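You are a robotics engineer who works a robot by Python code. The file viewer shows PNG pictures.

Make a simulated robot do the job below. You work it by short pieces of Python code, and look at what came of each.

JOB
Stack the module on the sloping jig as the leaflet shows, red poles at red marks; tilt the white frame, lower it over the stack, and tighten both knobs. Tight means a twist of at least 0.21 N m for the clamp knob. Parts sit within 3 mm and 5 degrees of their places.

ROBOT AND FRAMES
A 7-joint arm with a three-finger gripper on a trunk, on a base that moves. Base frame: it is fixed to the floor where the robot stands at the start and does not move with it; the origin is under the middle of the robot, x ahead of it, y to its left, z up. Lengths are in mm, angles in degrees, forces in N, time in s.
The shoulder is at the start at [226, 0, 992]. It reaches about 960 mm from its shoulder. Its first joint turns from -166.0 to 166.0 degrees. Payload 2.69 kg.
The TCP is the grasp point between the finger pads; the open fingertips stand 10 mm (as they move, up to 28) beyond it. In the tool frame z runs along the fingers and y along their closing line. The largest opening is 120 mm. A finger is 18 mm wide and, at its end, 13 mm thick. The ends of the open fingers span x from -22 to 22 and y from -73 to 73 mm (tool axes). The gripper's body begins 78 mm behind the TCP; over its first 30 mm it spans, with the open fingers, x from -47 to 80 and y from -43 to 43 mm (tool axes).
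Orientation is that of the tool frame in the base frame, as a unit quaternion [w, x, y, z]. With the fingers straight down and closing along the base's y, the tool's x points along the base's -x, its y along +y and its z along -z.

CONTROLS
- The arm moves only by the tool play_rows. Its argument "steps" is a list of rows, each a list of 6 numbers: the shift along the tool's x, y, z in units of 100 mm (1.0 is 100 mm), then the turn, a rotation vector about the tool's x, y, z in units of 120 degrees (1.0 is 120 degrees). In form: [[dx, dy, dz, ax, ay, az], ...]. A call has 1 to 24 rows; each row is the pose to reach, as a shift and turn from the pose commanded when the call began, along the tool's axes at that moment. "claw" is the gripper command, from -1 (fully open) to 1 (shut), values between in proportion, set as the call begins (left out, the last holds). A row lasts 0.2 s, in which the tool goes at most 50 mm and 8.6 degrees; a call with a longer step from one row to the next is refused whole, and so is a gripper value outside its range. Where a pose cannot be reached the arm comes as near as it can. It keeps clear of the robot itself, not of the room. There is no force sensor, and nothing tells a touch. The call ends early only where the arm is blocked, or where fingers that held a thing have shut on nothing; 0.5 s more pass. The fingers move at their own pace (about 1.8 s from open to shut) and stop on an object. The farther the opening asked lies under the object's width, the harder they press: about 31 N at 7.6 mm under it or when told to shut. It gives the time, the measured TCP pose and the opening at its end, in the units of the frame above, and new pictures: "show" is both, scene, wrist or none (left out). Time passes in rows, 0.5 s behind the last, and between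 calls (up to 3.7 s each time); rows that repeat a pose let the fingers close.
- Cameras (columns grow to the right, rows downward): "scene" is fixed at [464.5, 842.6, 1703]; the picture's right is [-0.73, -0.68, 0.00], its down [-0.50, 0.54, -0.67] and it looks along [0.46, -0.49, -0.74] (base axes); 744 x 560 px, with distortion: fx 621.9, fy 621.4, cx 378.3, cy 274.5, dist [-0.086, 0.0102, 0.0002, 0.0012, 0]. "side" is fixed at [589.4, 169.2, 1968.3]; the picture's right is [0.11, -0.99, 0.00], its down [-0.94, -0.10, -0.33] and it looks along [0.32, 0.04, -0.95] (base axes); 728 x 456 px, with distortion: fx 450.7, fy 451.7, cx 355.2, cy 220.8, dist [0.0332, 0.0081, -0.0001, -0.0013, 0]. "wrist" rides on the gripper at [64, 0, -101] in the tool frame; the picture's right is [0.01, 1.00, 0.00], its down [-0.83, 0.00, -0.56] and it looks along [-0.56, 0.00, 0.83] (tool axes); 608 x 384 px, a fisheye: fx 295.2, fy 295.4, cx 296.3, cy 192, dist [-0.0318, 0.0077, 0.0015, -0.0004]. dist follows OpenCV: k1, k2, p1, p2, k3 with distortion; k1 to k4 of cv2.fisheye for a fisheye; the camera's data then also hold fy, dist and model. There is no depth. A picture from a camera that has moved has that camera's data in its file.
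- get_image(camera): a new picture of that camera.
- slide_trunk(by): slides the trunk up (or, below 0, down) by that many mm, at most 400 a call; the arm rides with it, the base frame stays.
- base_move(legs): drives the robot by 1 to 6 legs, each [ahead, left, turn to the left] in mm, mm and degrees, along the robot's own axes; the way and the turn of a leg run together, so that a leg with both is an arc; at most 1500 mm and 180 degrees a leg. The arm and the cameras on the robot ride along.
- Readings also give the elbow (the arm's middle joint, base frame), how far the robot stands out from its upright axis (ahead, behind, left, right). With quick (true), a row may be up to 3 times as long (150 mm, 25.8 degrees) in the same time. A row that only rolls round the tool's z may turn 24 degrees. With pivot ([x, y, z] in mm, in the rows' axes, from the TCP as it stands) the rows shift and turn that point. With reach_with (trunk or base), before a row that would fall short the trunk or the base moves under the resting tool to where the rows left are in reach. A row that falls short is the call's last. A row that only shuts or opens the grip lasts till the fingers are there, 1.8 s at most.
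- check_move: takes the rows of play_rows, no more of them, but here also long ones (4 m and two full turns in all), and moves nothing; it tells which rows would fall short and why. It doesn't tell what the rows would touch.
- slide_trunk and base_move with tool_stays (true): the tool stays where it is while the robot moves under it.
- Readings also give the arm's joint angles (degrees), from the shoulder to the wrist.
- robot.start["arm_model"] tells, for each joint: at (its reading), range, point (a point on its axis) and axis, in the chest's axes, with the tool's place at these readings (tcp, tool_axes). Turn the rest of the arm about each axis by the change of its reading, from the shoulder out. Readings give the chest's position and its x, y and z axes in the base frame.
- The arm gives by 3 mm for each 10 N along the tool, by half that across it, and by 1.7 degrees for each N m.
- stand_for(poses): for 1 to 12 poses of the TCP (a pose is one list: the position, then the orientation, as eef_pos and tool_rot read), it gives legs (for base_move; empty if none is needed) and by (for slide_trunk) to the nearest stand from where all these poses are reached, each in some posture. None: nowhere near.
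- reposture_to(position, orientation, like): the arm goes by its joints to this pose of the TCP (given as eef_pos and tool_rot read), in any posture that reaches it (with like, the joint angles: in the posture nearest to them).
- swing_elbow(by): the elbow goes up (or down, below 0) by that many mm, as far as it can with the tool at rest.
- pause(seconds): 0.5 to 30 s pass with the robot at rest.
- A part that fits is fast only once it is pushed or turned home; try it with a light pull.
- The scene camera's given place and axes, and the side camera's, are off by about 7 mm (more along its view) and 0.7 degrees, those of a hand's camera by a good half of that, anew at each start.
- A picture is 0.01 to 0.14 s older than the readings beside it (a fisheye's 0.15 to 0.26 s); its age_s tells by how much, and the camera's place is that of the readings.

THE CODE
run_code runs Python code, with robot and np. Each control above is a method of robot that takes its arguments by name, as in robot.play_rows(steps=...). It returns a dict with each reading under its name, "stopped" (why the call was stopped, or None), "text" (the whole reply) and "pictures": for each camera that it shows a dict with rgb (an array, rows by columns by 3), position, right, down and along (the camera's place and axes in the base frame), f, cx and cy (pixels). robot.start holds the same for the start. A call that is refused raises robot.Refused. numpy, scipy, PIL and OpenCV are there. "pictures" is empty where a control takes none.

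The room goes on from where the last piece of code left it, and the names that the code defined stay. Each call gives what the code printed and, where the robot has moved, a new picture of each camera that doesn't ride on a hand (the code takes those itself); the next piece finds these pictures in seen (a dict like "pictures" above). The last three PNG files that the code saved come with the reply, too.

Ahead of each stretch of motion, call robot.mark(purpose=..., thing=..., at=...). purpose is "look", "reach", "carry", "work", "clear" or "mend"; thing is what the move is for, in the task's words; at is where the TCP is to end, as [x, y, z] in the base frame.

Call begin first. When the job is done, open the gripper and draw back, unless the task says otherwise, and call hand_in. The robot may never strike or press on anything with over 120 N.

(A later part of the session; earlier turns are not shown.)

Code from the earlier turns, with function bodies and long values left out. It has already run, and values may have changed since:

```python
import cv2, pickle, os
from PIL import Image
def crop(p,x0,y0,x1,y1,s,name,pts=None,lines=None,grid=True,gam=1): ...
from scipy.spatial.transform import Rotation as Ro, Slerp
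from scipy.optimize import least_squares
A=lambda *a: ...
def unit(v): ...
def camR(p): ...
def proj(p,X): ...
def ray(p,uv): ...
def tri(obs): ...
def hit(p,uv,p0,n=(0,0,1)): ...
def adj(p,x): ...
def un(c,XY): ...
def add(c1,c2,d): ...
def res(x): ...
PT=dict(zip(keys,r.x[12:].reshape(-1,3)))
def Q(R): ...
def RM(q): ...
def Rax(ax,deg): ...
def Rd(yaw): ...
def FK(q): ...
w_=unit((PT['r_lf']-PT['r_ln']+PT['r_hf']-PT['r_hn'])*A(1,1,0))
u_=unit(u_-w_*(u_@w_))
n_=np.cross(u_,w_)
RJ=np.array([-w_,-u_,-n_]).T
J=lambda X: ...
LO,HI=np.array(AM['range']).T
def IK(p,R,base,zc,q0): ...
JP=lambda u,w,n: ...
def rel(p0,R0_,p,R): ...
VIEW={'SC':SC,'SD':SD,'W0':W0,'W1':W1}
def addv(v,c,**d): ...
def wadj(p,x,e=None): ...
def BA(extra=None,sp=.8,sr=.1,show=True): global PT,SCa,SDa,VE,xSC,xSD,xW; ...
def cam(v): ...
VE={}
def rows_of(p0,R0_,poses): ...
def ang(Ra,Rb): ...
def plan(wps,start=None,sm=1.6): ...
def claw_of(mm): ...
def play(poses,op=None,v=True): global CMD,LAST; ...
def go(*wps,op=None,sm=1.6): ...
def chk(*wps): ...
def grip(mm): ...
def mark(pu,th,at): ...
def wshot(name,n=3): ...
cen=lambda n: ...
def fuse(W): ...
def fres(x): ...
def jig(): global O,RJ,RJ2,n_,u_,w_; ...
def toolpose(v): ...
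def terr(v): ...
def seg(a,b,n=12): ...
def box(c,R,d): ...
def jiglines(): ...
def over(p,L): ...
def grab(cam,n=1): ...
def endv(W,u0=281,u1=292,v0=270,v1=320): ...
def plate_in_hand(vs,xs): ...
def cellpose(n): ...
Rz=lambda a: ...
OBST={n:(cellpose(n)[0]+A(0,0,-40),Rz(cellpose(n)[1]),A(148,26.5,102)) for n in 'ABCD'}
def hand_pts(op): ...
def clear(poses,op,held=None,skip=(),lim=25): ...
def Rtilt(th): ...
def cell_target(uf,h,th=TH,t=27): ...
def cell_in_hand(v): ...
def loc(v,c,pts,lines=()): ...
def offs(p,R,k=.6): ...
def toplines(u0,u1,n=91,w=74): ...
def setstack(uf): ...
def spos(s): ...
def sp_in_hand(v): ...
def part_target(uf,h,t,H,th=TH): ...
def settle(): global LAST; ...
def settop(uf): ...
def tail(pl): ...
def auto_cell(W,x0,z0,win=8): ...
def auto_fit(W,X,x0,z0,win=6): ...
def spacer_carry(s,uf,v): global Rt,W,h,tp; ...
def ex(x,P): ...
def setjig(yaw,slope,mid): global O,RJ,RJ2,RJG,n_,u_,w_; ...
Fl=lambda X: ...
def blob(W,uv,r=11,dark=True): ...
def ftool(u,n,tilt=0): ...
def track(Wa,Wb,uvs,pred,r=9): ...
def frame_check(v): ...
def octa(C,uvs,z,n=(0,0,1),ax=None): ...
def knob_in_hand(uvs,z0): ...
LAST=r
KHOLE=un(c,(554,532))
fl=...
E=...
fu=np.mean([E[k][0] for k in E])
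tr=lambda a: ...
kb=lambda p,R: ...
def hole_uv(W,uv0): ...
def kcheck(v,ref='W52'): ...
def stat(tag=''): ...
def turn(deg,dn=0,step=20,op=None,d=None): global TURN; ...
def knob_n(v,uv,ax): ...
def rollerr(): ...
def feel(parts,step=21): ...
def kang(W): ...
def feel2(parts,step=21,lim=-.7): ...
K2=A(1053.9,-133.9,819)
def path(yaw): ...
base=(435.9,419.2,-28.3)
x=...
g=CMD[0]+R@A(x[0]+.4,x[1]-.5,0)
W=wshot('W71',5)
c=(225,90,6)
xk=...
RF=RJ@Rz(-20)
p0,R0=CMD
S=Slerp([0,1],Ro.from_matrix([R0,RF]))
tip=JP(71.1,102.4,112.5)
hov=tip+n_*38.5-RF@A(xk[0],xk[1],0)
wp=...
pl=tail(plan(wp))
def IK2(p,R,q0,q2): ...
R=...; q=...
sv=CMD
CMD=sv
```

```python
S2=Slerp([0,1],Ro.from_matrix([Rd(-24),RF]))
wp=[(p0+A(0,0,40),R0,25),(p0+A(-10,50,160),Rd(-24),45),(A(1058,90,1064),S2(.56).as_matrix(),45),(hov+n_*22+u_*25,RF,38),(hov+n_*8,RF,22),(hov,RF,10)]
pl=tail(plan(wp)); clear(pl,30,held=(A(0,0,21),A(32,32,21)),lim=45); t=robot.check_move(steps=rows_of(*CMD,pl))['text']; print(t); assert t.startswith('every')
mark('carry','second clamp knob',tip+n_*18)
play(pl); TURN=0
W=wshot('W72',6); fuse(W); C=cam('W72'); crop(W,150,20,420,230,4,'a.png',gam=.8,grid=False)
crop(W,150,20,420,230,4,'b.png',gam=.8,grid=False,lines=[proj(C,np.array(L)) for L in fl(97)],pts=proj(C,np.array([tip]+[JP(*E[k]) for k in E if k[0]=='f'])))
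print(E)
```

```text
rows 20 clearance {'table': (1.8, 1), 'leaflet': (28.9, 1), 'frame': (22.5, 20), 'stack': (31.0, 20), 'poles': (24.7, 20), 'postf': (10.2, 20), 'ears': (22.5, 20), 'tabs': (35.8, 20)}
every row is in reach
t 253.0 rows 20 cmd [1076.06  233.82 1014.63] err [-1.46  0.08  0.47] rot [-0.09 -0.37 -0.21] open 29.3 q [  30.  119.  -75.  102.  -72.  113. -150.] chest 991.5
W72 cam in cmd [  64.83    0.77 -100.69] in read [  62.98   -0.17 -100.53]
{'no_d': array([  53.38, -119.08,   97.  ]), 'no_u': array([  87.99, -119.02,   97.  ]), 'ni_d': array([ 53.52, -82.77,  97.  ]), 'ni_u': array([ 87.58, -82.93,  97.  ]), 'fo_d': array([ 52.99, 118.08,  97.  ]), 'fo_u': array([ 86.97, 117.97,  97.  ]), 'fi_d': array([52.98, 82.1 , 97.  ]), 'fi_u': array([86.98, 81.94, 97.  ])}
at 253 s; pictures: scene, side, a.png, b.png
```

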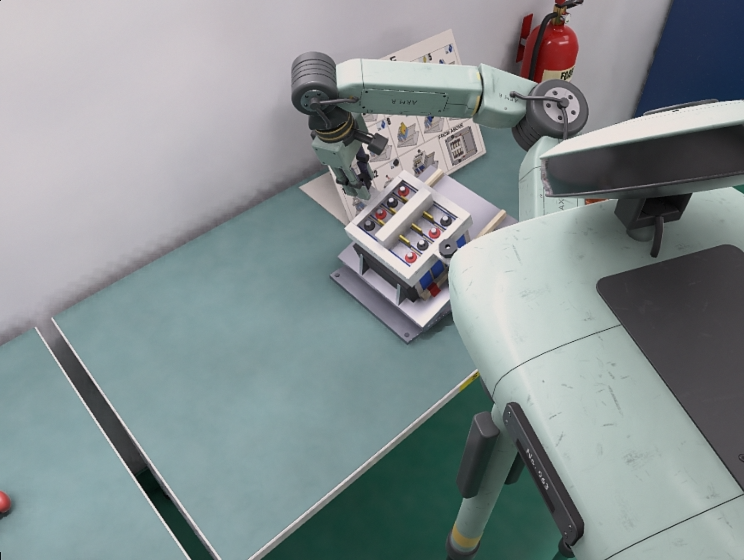

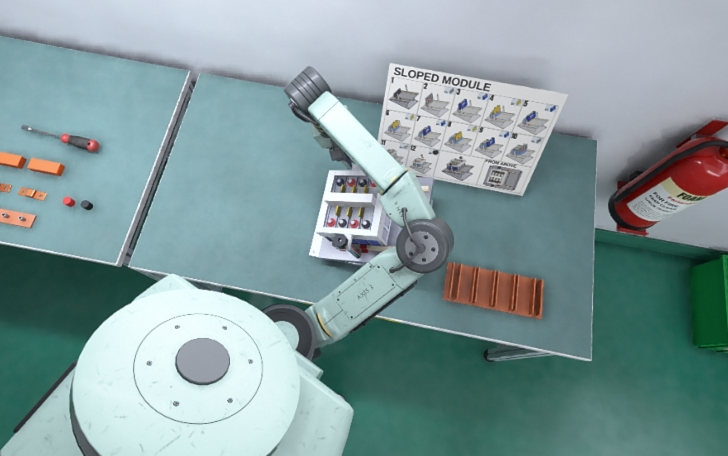

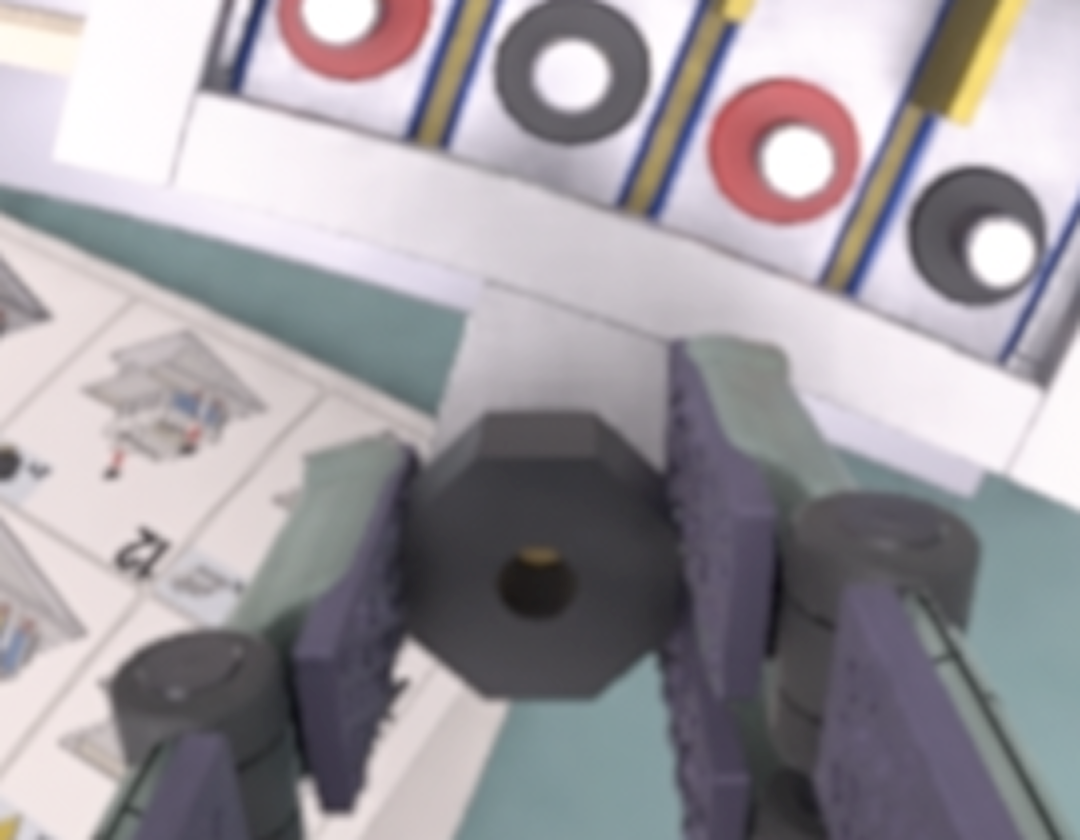

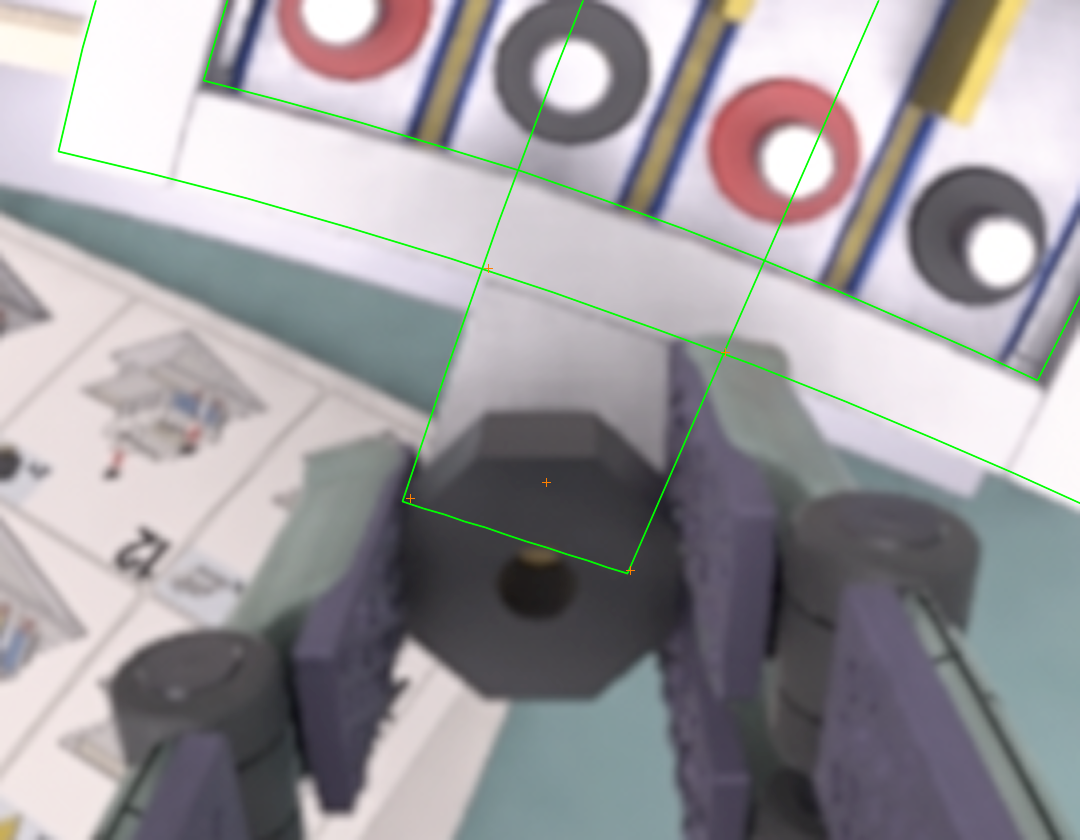

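```python
c=(150,20,4); fw=-.4; print(fu, J(PT['pf_t']))
F2=[((fu+61-.25,fw+68,97),(200,90)),((fu-61-.25,fw+68,97),(1043,388)),((fu+79.3-.3,fw+82.3,97),(55,162)),((fu+61-.3,fw+82.3,97),(171,185)),((fu-61-.3,fw+82.3,97),(1006,471)),(tuple(E['fi_u']),(487,282))]
P2=[((86,53,101),(572,75)),((56,53,101),(797,161)),((25.7,53,101),(1000,252)),((86,53,93),(572,70)),((56,53,93),(784,151)),((25.7,53,93),(977,236))]
kb2=lambda p,R:J(p+R@A(0.0,.55,31))
for F in (F2,P2,F2+P2):
    p,R=loc('W72',c,F); print('knob bottom',kb2(p,R),'tilt',np.c_[u_,w_,n_].T@R[:,2])
print(J(CMD[0]), kang(W))
for v in VIEW:
    try:
        C=cam(v); uv=proj(C,tip)[0]; d=np.linalg.norm(C['position']-tip)
        if 10<uv[0]<600 and 5<uv[1]<310 and d<330 and int(v[1:])>=44: print(v,uv.round(0),round(d))
    except Exception as e: pass
```

```text
70.29856838970801 [ 71.22 102.86 112.59]
res [0.1, -0.3, 0.4, -0.0, -0.1, -0.2, 0.8, 1.2, -1.3, 0.3, -0.3, -0.7]
W72 tool-cmd [-1.39 -1.07 -1.79] [-0.03 -0.16 -0.48]
tool in jig [ 72.17 101.36 148.91]
knob bottom [ 71.66 101.16 117.91] tilt [ 0. -0. -1.]
res [-0.1, -0.2, -0.5, -0.5, -0.4, -0.1, 0.1, 0.2, 0.3, -0.0, 0.8, 0.7]
W72 tool-cmd [-0.86 -0.31  0.53] [-0.02 -0.21 -0.14]
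tool in jig [ 72.26 101.84 151.36]
knob bottom [ 71.74 101.73 120.36] tilt [ 0.  0. -1.]
res [0.2, -0.9, 0.6, -0.9, -0.1, -0.7, 0.9, 0.6, -1.0, -0.5, -0.1, -1.4, -1.1, 0.4, -0.5, -0.0, 0.3, 0.3, -0.9, 0.7, 0.2, 0.5, 1.4, 1.1]
W72 tool-cmd [-0.95 -1.18 -1.71] [ 0.07 -0.15 -0.56]
tool in jig [ 72.27 101.81 148.95]
knob bottom [ 71.7  101.59 117.95] tilt [-0. -0. -1.]
[ 71.72 102.67 151.  ] (0.2, -14.7)
W45 [455. 142.] 189
W46 [464. 145.] 182
W47 [468. 151.] 177
W48 [473. 155.] 171
W52 [148. 302.] 293
W58 [559. 208.] 250
W59 [ 13. 189.] 254
W61 [ 11. 189.] 254
W63 [ 10. 189.] 252
W68 [487. 295.] 269
W69 [509. 277.] 265
W72 [286. 143.] 150
at 253 s; pictures: none, as the robot has not moved
```

```python
ims=[]
for v in ['W48','W58','W69']:
    C=cam(v); uv=proj(C,tip)[0]; r=45 if v=='W48' else 30; s=int(900/(2*r))
    x0,y0=int(uv[0]-r),int(uv[1]-r); print(v,(x0,y0,s))
    crop(C,x0,y0,x0+2*r,y0+2*r,s,v+'.png',gam=1.6,grid=False,pts=proj(C,np.array([tip,JP(71.1,102.4,97)]+[JP(*E[k]) for k in E if k[0]=='f'])))
```

```text
W48 (428, 110, 10)
W58 (528, 177, 15)
W69 (479, 246, 15)
at 253 s; pictures: W48.png, W58.png, W69.png
```

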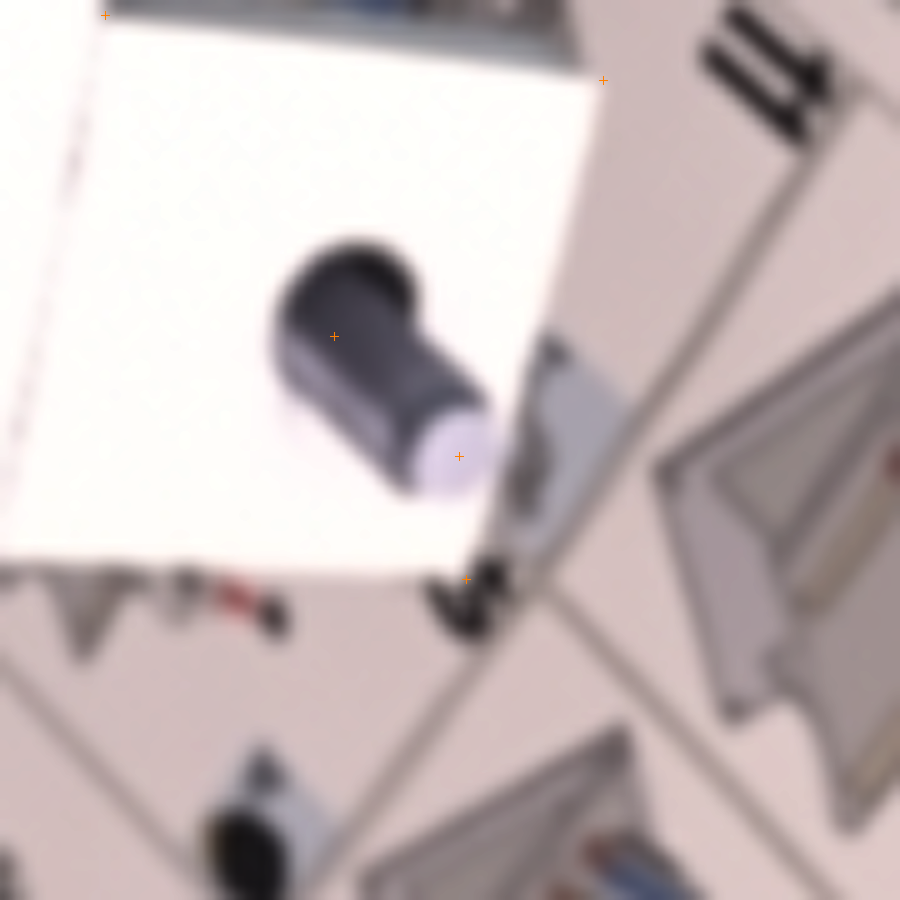

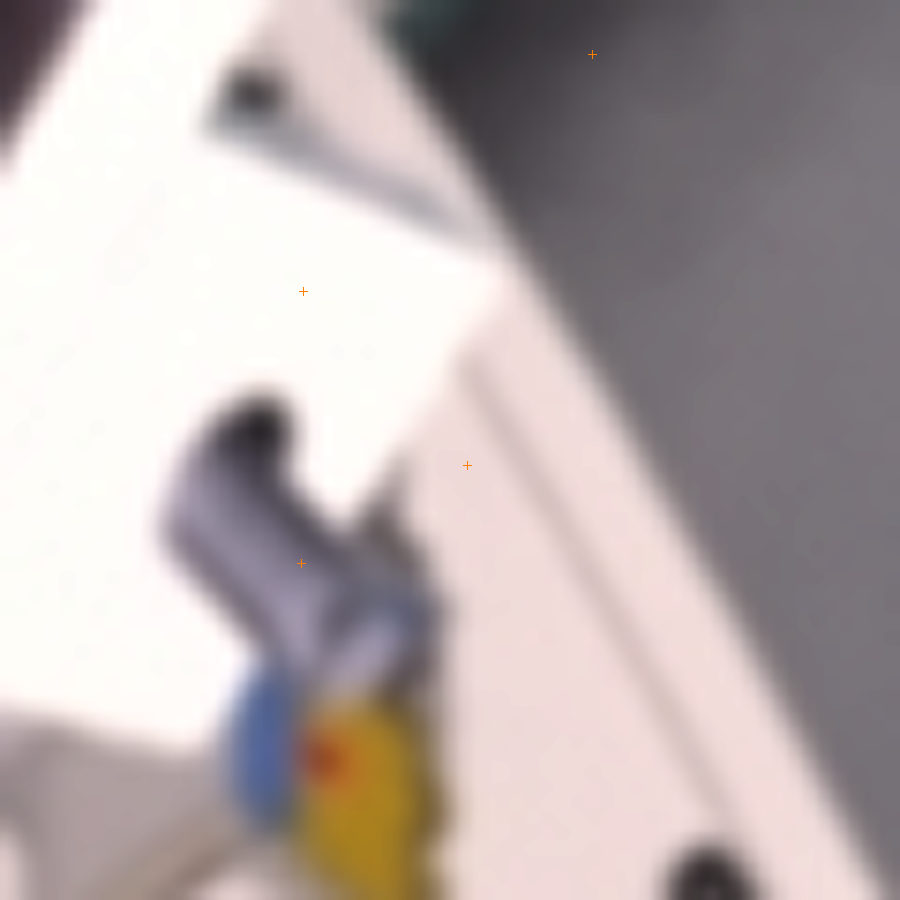

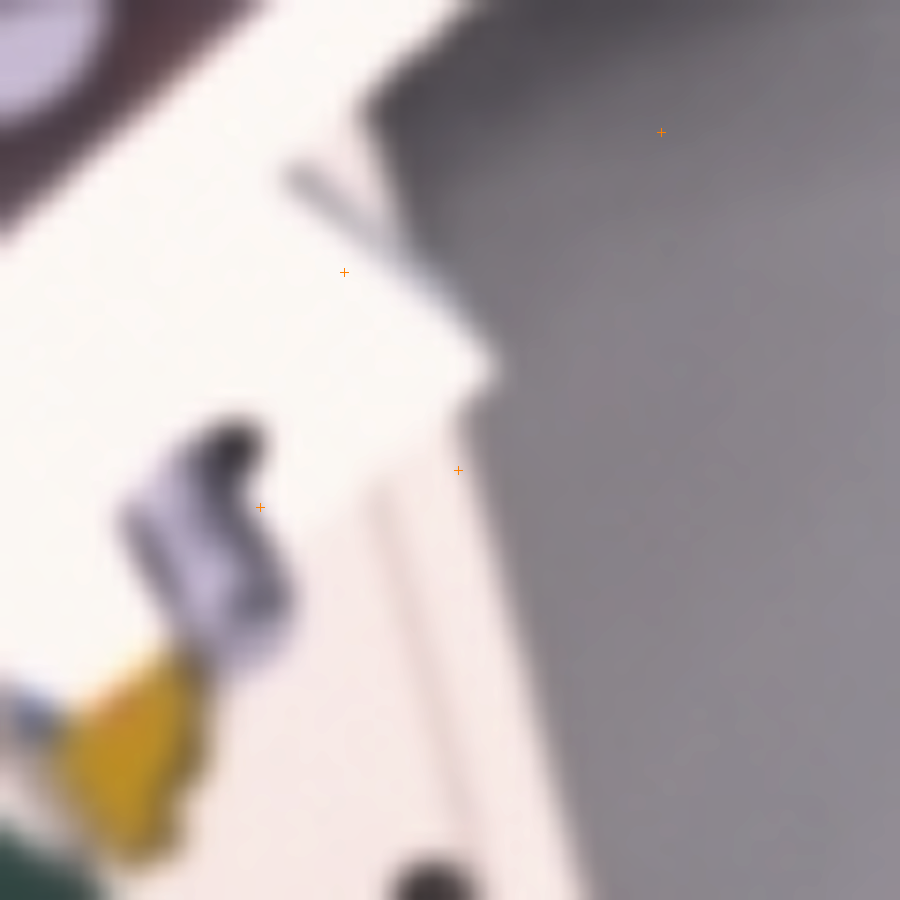

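```python
REFX2=np.array([JP(*k) for k,a in F2+P2]); REFU2=np.array([un(c,a) for k,a in F2+P2])
KH2=hole_uv(VIEW['W72'],KHOLE); print(KH2,KHOLE)
def kcheck2(v,ref='W72'):
    W=wshot(v,5); fuse(W); uv=track(VIEW[ref],W,REFU2,proj(cam(v),REFX2),r=10)
    p,R=loc(v,(0,0,1),[(tuple(J(X)),a) for X,a in zip(REFX2,uv)]); print('knob bottom',kb2(p,R),'hole shift',hole_uv(W,KH2)-KH2,'cmd',J(CMD[0]),'read',J(np.array(LAST['eef_pos'])))
    crop(W,150,20,420,230,4,'a.png',gam=.8,grid=False,pts=uv); return p,R
d=-.7*u_+.7*w_; p0=CMD[0].copy()
mark('carry','second clamp knob',p0+d-n_*20)
play([(p0+d-n_*3,RF),(p0+d-n_*7,RF),(p0+d-n_*10.5,RF),(p0+d-n_*12.5,RF),(p0+d-n_*13,RF)])
kcheck2('W73');
```

```text
[283.81 165.86] [283.81 166.06]
t 254.1 rows 5 cmd [1076.45  229.75 1002.25] err [-0.05  3.25  8.25] rot [-0.17 -0.45  0.04] open 29.3 q [  30.  118.  -76.  102.  -73.  113. -149.] chest 993.2
W73 cam in cmd [  65.94    1.6  -107.9 ] in read [ 65.03   0.81 -99.48]
res [0.3, -0.7, 0.5, -1.2, -0.1, -0.8, 1.0, 0.6, -0.7, -0.5, -0.4, -1.7, -1.0, 0.4, -0.5, 0.0, 0.2, 0.3, -0.8, 0.9, 0.4, 0.6, 1.4, 1.1]
W73 tool-cmd [0.06 2.23 4.79] [ 0.07 -0.53 -0.44]
tool in jig [ 70.66 103.26 143.28]
knob bottom [ 70.08 103.26 112.28] hole shift [ 0.2 -0.6] cmd [ 71.02 103.37 138.  ] read [ 70.97 103.07 146.86]
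at 254 s; pictures: scene, side, a.png
```

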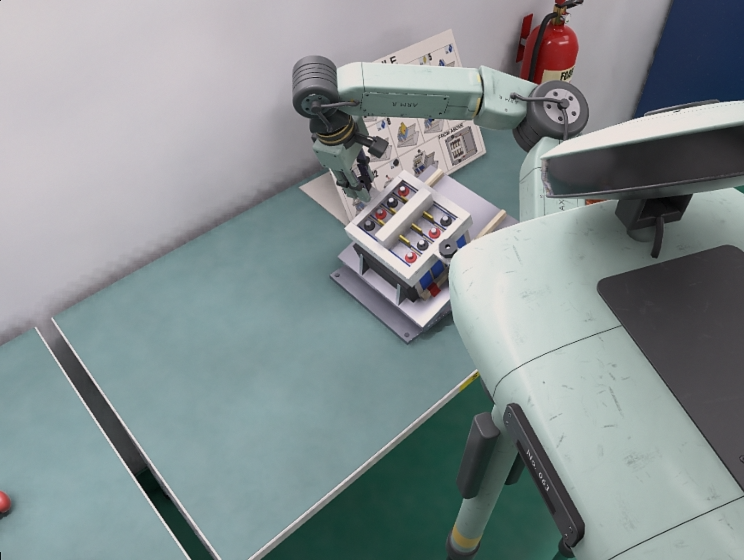

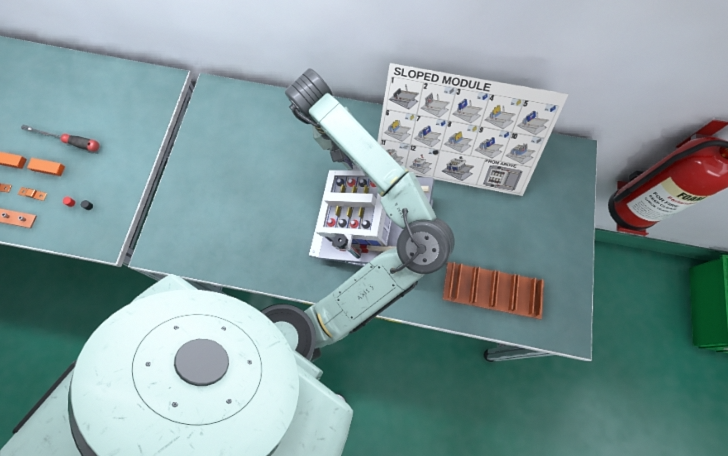

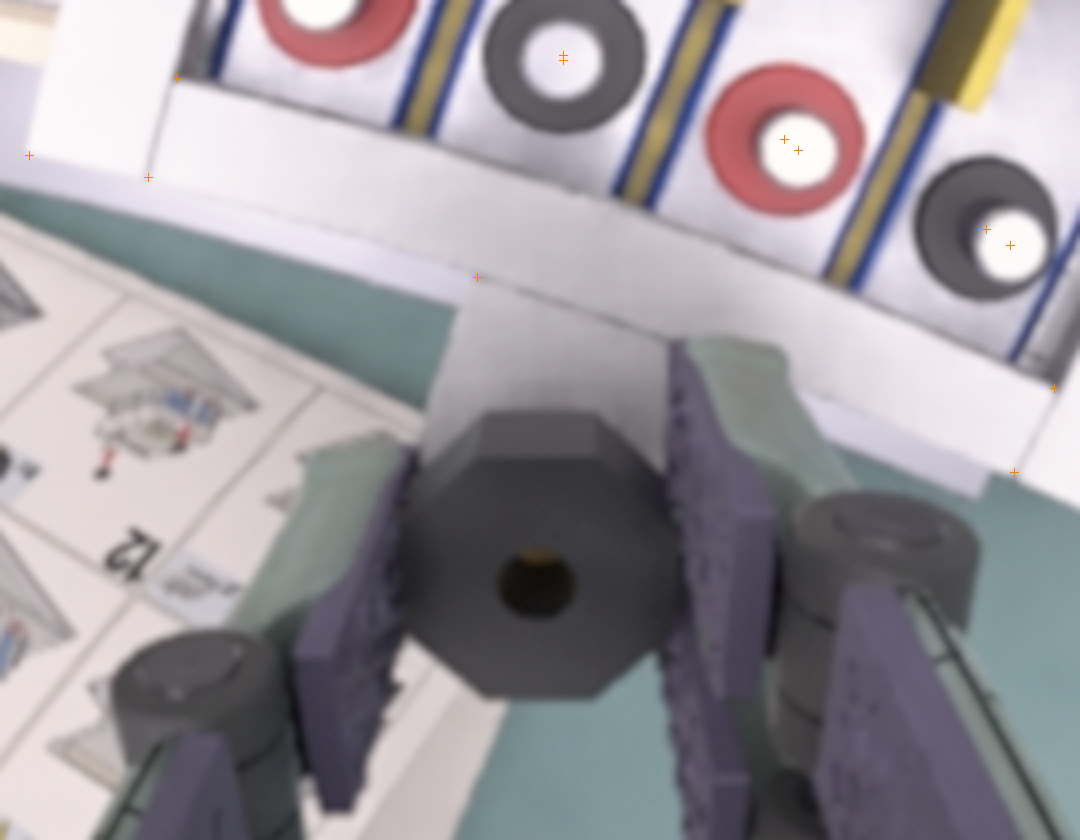

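```python
d=.8*u_-1.0*w_; p0=CMD[0].copy()
mark('mend','second clamp knob',p0+d+n_*6)
play([(p0+n_*6,RF),(p0+n_*9+d*.5,RF),(p0+n_*9+d,RF),(p0+n_*7+d,RF),(p0+n_*6+d,RF),(p0+n_*5.8+d,RF)])
kcheck2('W74');
```

```text
t 255.5 rows 6 cmd [1075.56  231.17 1007.95] err [ 0.04 -0.37  0.15] rot [ 0.01 -0.22 -0.12] open 29.3 q [  30.  118.  -76.  102.  -73.  113. -150.] chest 993.2
W74 cam in cmd [  64.49    1.32 -101.46] in read [  64.14    1.45 -101.63]
res [0.1, -0.8, 0.4, -1.0, 0.1, -0.8, 1.0, 0.6, -0.1, -0.2, -0.8, -1.9, -1.0, 0.4, -0.4, -0.1, 0.2, 0.4, -0.9, 0.6, 0.2, 0.5, 1.3, 1.2]
W74 tool-cmd [ 0.29 -0.67 -0.28] [ 0.32 -0.21 -0.51]
tool in jig [ 72.32 102.71 143.3 ]
knob bottom [ 71.62 102.52 112.31] hole shift [ 0.2 -0.6] cmd [ 71.82 102.37 143.8 ] read [ 72.21 102.44 143.81]
at 256 s; pictures: scene, side, a.png
```

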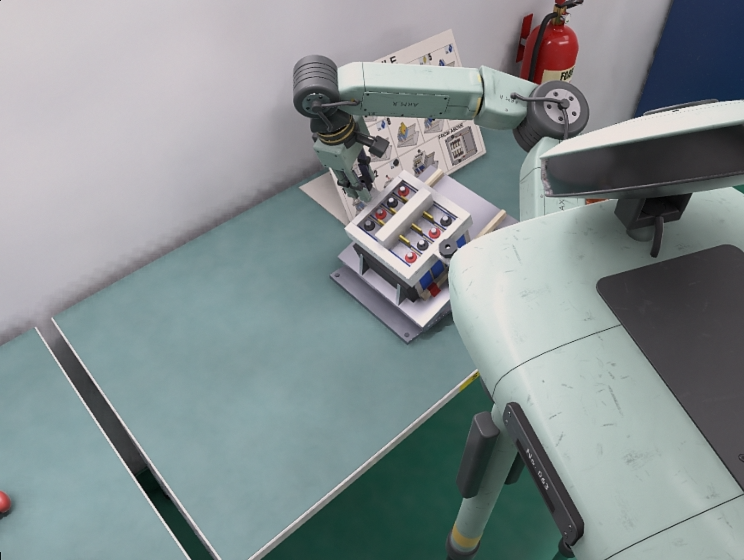

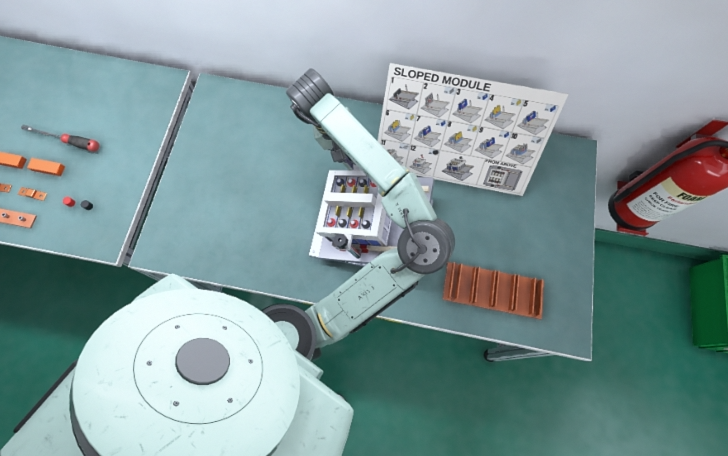

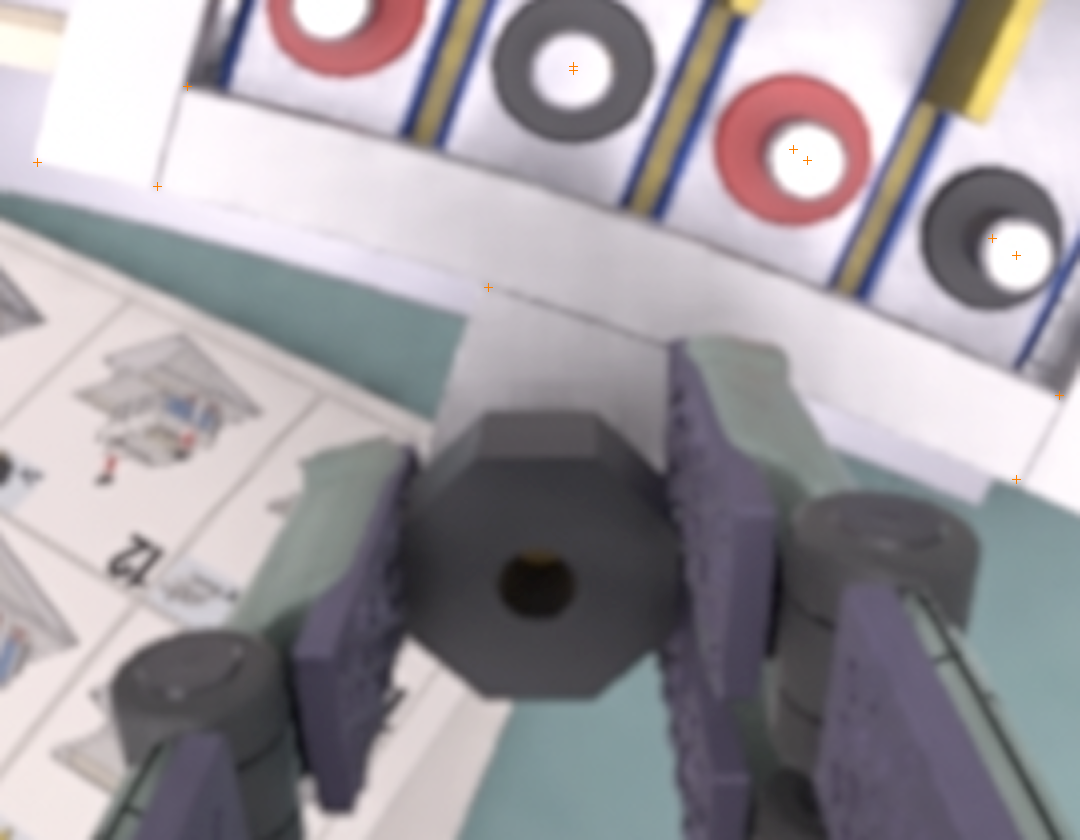

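```python
for v in ['W52','W53','W54','W55','W56','W57']:
    p,R=toolpose(v); print(v,kb(p,R),J(VIEW[v]['cmd'][0]), v in VE, VIEW[v]['op'],(np.c_[u_,w_,n_].T@R[:,0]).round(2))
print(J(PT['pn_t']),J(PT['pf_t']))
C=cam('W48'); c4=(428,110,10)
for nm,a,n in [('tip',(453,453),112.5),('hole',(345,320),97),('fo_d',(605,78),97),('fo_u',(465,578),97),('fi_d',(105,17),97)]:
    print(nm,J(hit(C,un(c4,a),JP(0,0,n)@n_,n_)))
```

```text
W52 [  70.34 -103.32  120.79] [  71.58 -102.86  150.91] True 29.0 [ 0.64 -0.77 -0.  ]
W53 [  71.03 -102.47  109.69] [  72.68 -102.66  139.91] True 29.0 [ 0.64 -0.77 -0.  ]
W54 [  71.2  -103.1   106.28] [  72.98 -102.96  135.91] True 29.0 [ 0.64 -0.77 -0.01]
W55 [  71.39 -102.82  103.57] [  72.98 -102.96  131.91] True 29.0 [ 0.64 -0.77 -0.  ]
W56 [  71.04 -102.77  102.6 ] [  72.98 -102.96  131.91] True 29.0 [ 0.64 -0.77 -0.  ]
W57 [  71.02 -102.67  102.46] [  72.98 -102.96  128.41] True 29.0 [ 0.64 -0.77 -0.  ]
[  71.58 -102.86  112.41] [ 71.22 102.86 112.59]
tip [103.22 154.85  44.  ]
hole [ 97.89 149.83  29.53]
fo_d [ 72.57 172.45  29.53]
fo_u [122.86 171.88  29.53]
fi_d [ 72.95 119.17  29.53]
at 256 s; pictures: none, as the robot has not moved
```

```python
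for nm,a,n in [('tip',(453,453),112.5),('hole',(345,320),97),('fo_d',(605,78),97),('fo_u',(465,578),97),('fi_d',(105,17),97)]:
    print(nm,J(hit(C,un(c4,a),JP(0,0,n),n_)))
crop(C,370,30,510,250,5,'a.png',gam=2.2,grid=False,pts=proj(C,REFX2))
```

```text
tip [ 70.91 101.89 112.5 ]
hole [ 69.99 102.89  97.  ]
fo_d [ 52.83 118.22  97.  ]
fo_u [ 86.91 117.84  97.  ]
fi_d [53.09 82.11 97.  ]
at 256 s; pictures: a.png
```

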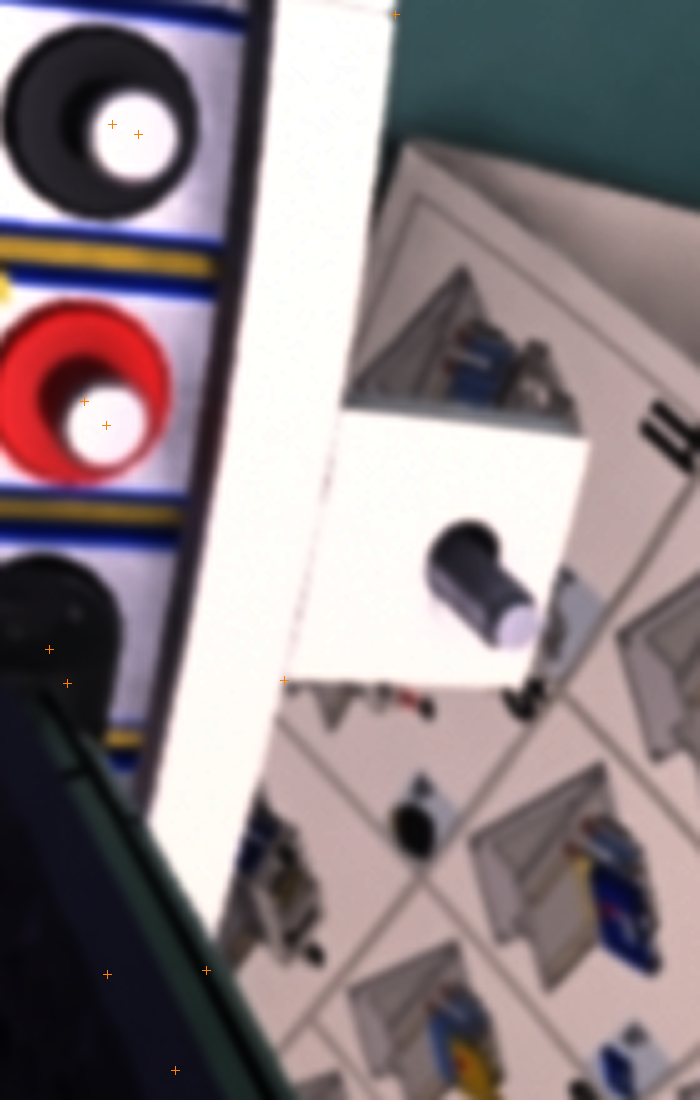

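```python
d=-.85*u_-.35*w_; p0=CMD[0].copy()
mark('carry','second clamp knob',p0+d-n_*14)
play([(p0+d+n_*.3,RF),(p0+d-n_*1,RF),(p0+d-n_*3,RF),(p0+d-n_*4.3,RF),(p0+d-n_*4.5,RF)])
p,R=kcheck2('W75')
```

```text
t 256.7 rows 5 cmd [1075.14  230.37 1003.45] err [ 0.86 -0.37  0.35] rot [-0.1  -0.23 -0.12] open 29.3 q [  31.  118.  -76.  103.  -73.  113. -149.] chest 993.2
W75 cam in cmd [  65.19    1.1  -102.47] in read [  65.63    1.32 -102.42]
res [0.5, -1.8, -0.0, -1.1, -0.1, -0.4, 1.0, 1.3, 0.6, 0.0, -0.4, -1.8, -1.0, 0.2, -0.6, -0.1, -0.1, 0.4, -0.9, 0.3, 0.3, 0.5, 0.8, 1.2]
W75 tool-cmd [ 0.3  -0.51 -0.13] [ 0.25 -0.21 -0.29]
tool in jig [ 71.37 102.36 139.01]
knob bottom [ 70.71 102.21 108.01] hole shift [ 0.2 -0.8] cmd [ 70.97 102.02 139.3 ] read [ 71.37 102.9  139.52]
at 257 s; pictures: scene, side, a.png
```

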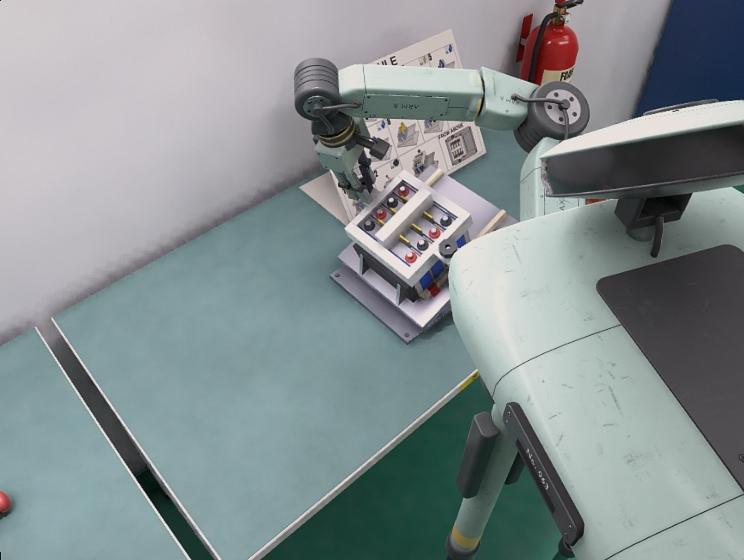

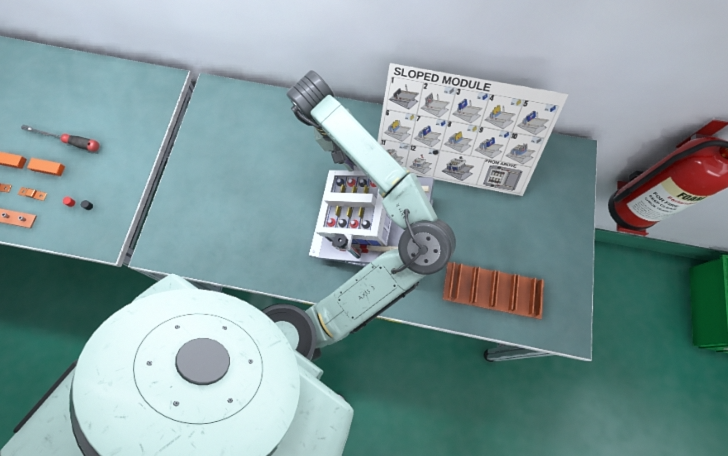

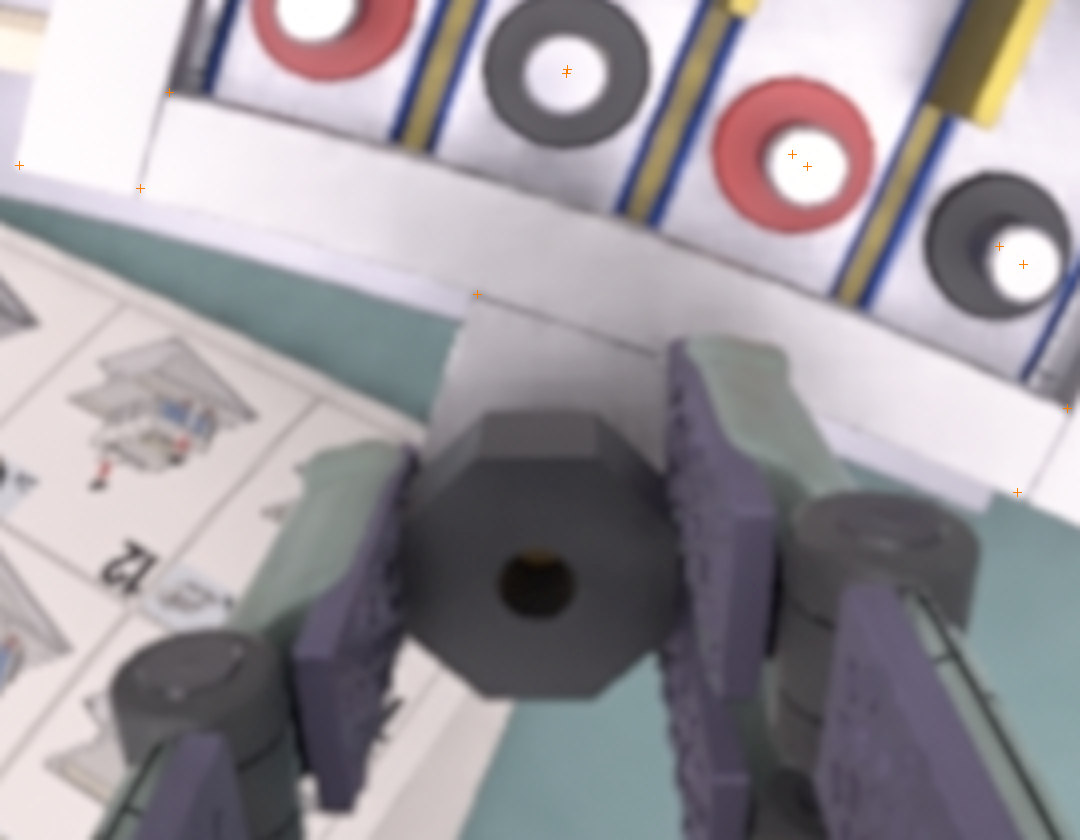

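```python
p0=CMD[0].copy(); p1=p0-n_*9.3
pl=[(p0-n_*4,RF),(p0-n_*7.5,RF),(p1,RF)]+[(p1-n_*.6*i/15,RF@Rz(21*i)) for i in range(1,16)]
t=robot.check_move(steps=rows_of(*CMD,pl))['text']; print(t); assert t.startswith('every')
mark('work','second clamp knob',pl[-1][0])
play(pl); TURN=315; stat()
W=wshot('W76',5); fuse(W); print(kang(W),hole_uv(W,KH2)); crop(W,225,90,345,220,5,'a.png',gam=.7); Image.fromarray(cv2.resize(W['rgb'],None,fx=2,fy=2,interpolation=cv2.INTER_CUBIC)).save('b.png')
```

```text
every row is in reach
t 260.8 rows 18 cmd [1074.87  226.81  994.21] err [ 1.43 -0.11  5.59] rot [-0.34 -0.21  0.09] open 29.5 q [ 32. 124. -81. 104. -69. 106. 163.] chest 993.1
 turn 315 cmd [ 70.97 102.02 129.4 ] read [ 72.98 103.45 134.61] cam [ 71.67 102.   136.11] roll err -0.00 0.10 q7 163.4 open 29.5
W76 cam in cmd [  64.6     0.61 -107.73] in read [  63.71    2.11 -102.33]
(-0.2, -14.8) [283.61 165.66]
at 261 s; pictures: scene, side, a.png, b.png
```

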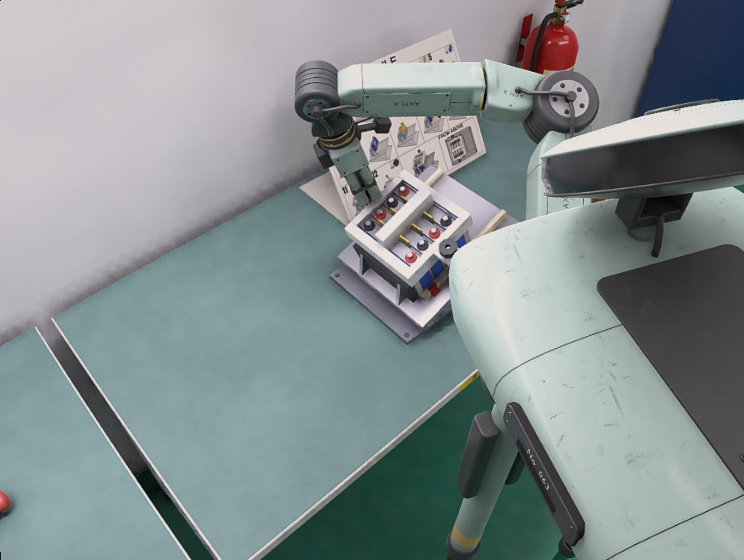

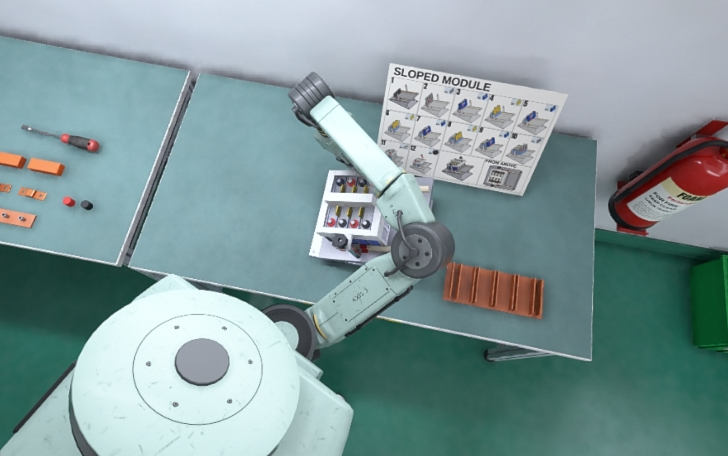

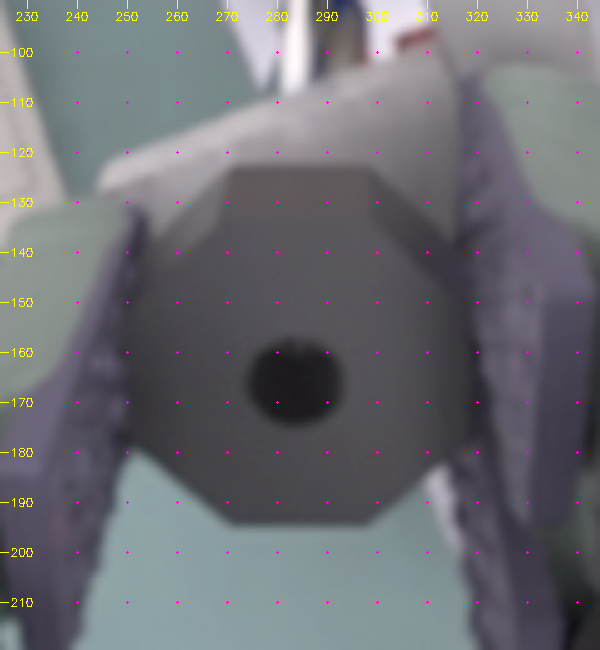

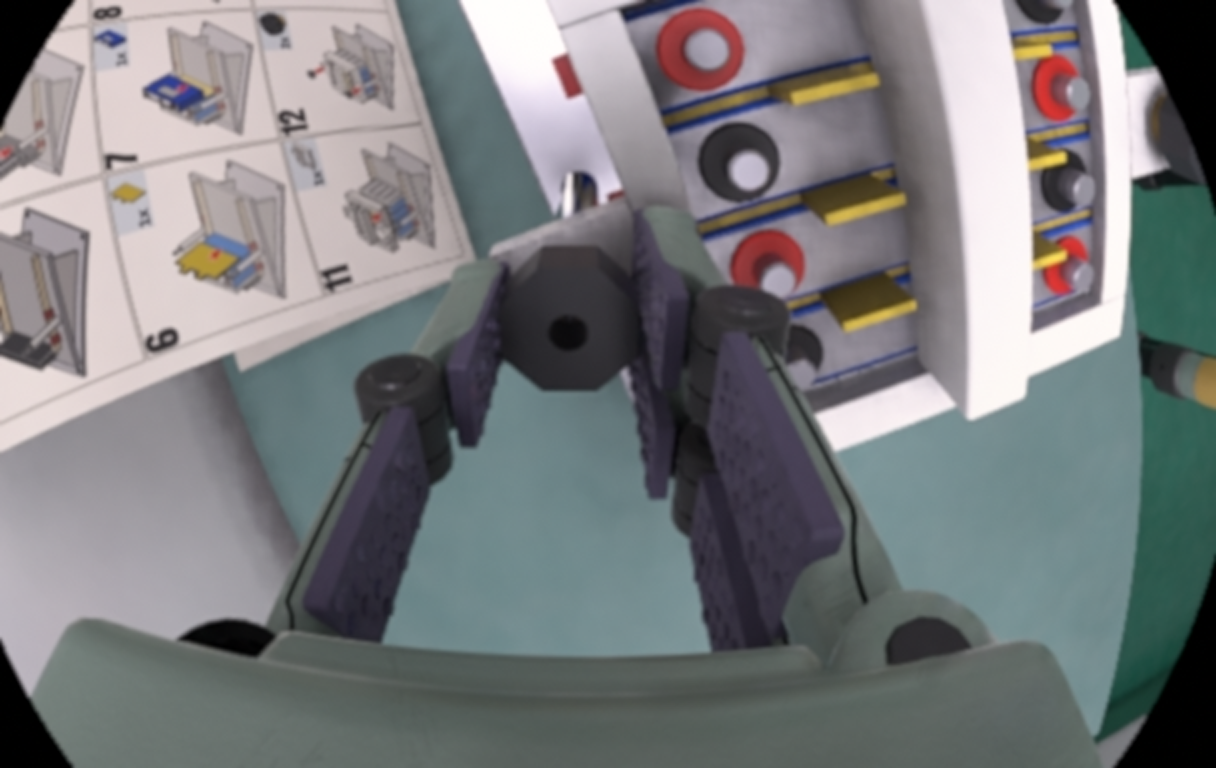

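```python
mark('work','second clamp knob',CMD[0])
grip(40); turn(-315,dn=2.3,step=23,d=.4*u_+.2*w_); grip(0)
p,R=kcheck2('W77'); uv=hole_uv(VIEW['W77'],KH2); knob_n('W77',uv,(70.8,102.2)); print(kang(VIEW['W77']))
assert abs(kang(VIEW['W77'])[0])<5 and LAST['opening']<29.8
turn(315,dn=-1.1,step=21); W=grab('wrist',3); print(kang(W)); crop(W,225,90,345,220,5,'b.png',gam=.7);
```

```text
t 261.3 rows 1 cmd [1074.87  226.81  994.21] err [0.93 1.89 1.69] rot [-0.34 -0.21  0.09] open 39.4 q [ 32. 124. -81. 104. -69. 106. 164.] chest 992.9
 turn 0 cmd [ 71.37 102.22 131.7 ] read [ 71.6  102.19 133.  ] cam [ 70.21 102.9  132.86] roll err -0.07 -0.17 q7 -148.5 open 39.4
t 265.3 rows 1 cmd [1075.1   227.25  996.5 ] err [ 0.5  -0.35  1.  ] rot [-0.27  0.13  0.06] open 29.2 q [  30.  114.  -74.  104.  -76.  116. -149.] chest 992.4
W77 cam in cmd [  65.2     0.41 -101.19] in read [  65.77    0.91 -100.18]
res [1.0, -2.0, -0.3, -1.7, -0.2, -0.1, 1.2, 1.5, 4.5, 1.6, -0.4, -2.0, -1.0, 0.0, -0.4, -0.3, -0.2, 0.1, -0.9, 0.4, 0.4, 0.3, 0.5, 0.7]
W77 tool-cmd [ 0.13 -0.86 -0.11] [0.26 0.   0.01]
tool in jig [ 72.12 102.42 131.29]
knob bottom [ 71.47 102.22 100.29] hole shift [0.  2.6] cmd [ 71.37 102.22 131.7 ] read [ 72.02 102.74 132.52]
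W77 knob top n [123.06] [1.85 0.09] in tool [-0.24  1.28  8.23]
(0.3, -16.9)
 turn 315 cmd [ 71.37 102.22 130.6 ] read [ 71.72 102.76 130.92] cam [ 70.76 103.44 132.18] roll err 0.15 0.17 q7 163.7 open 29.2
(-0.1, -16.9)
at 269 s; pictures: scene, side, a.png, b.png
```

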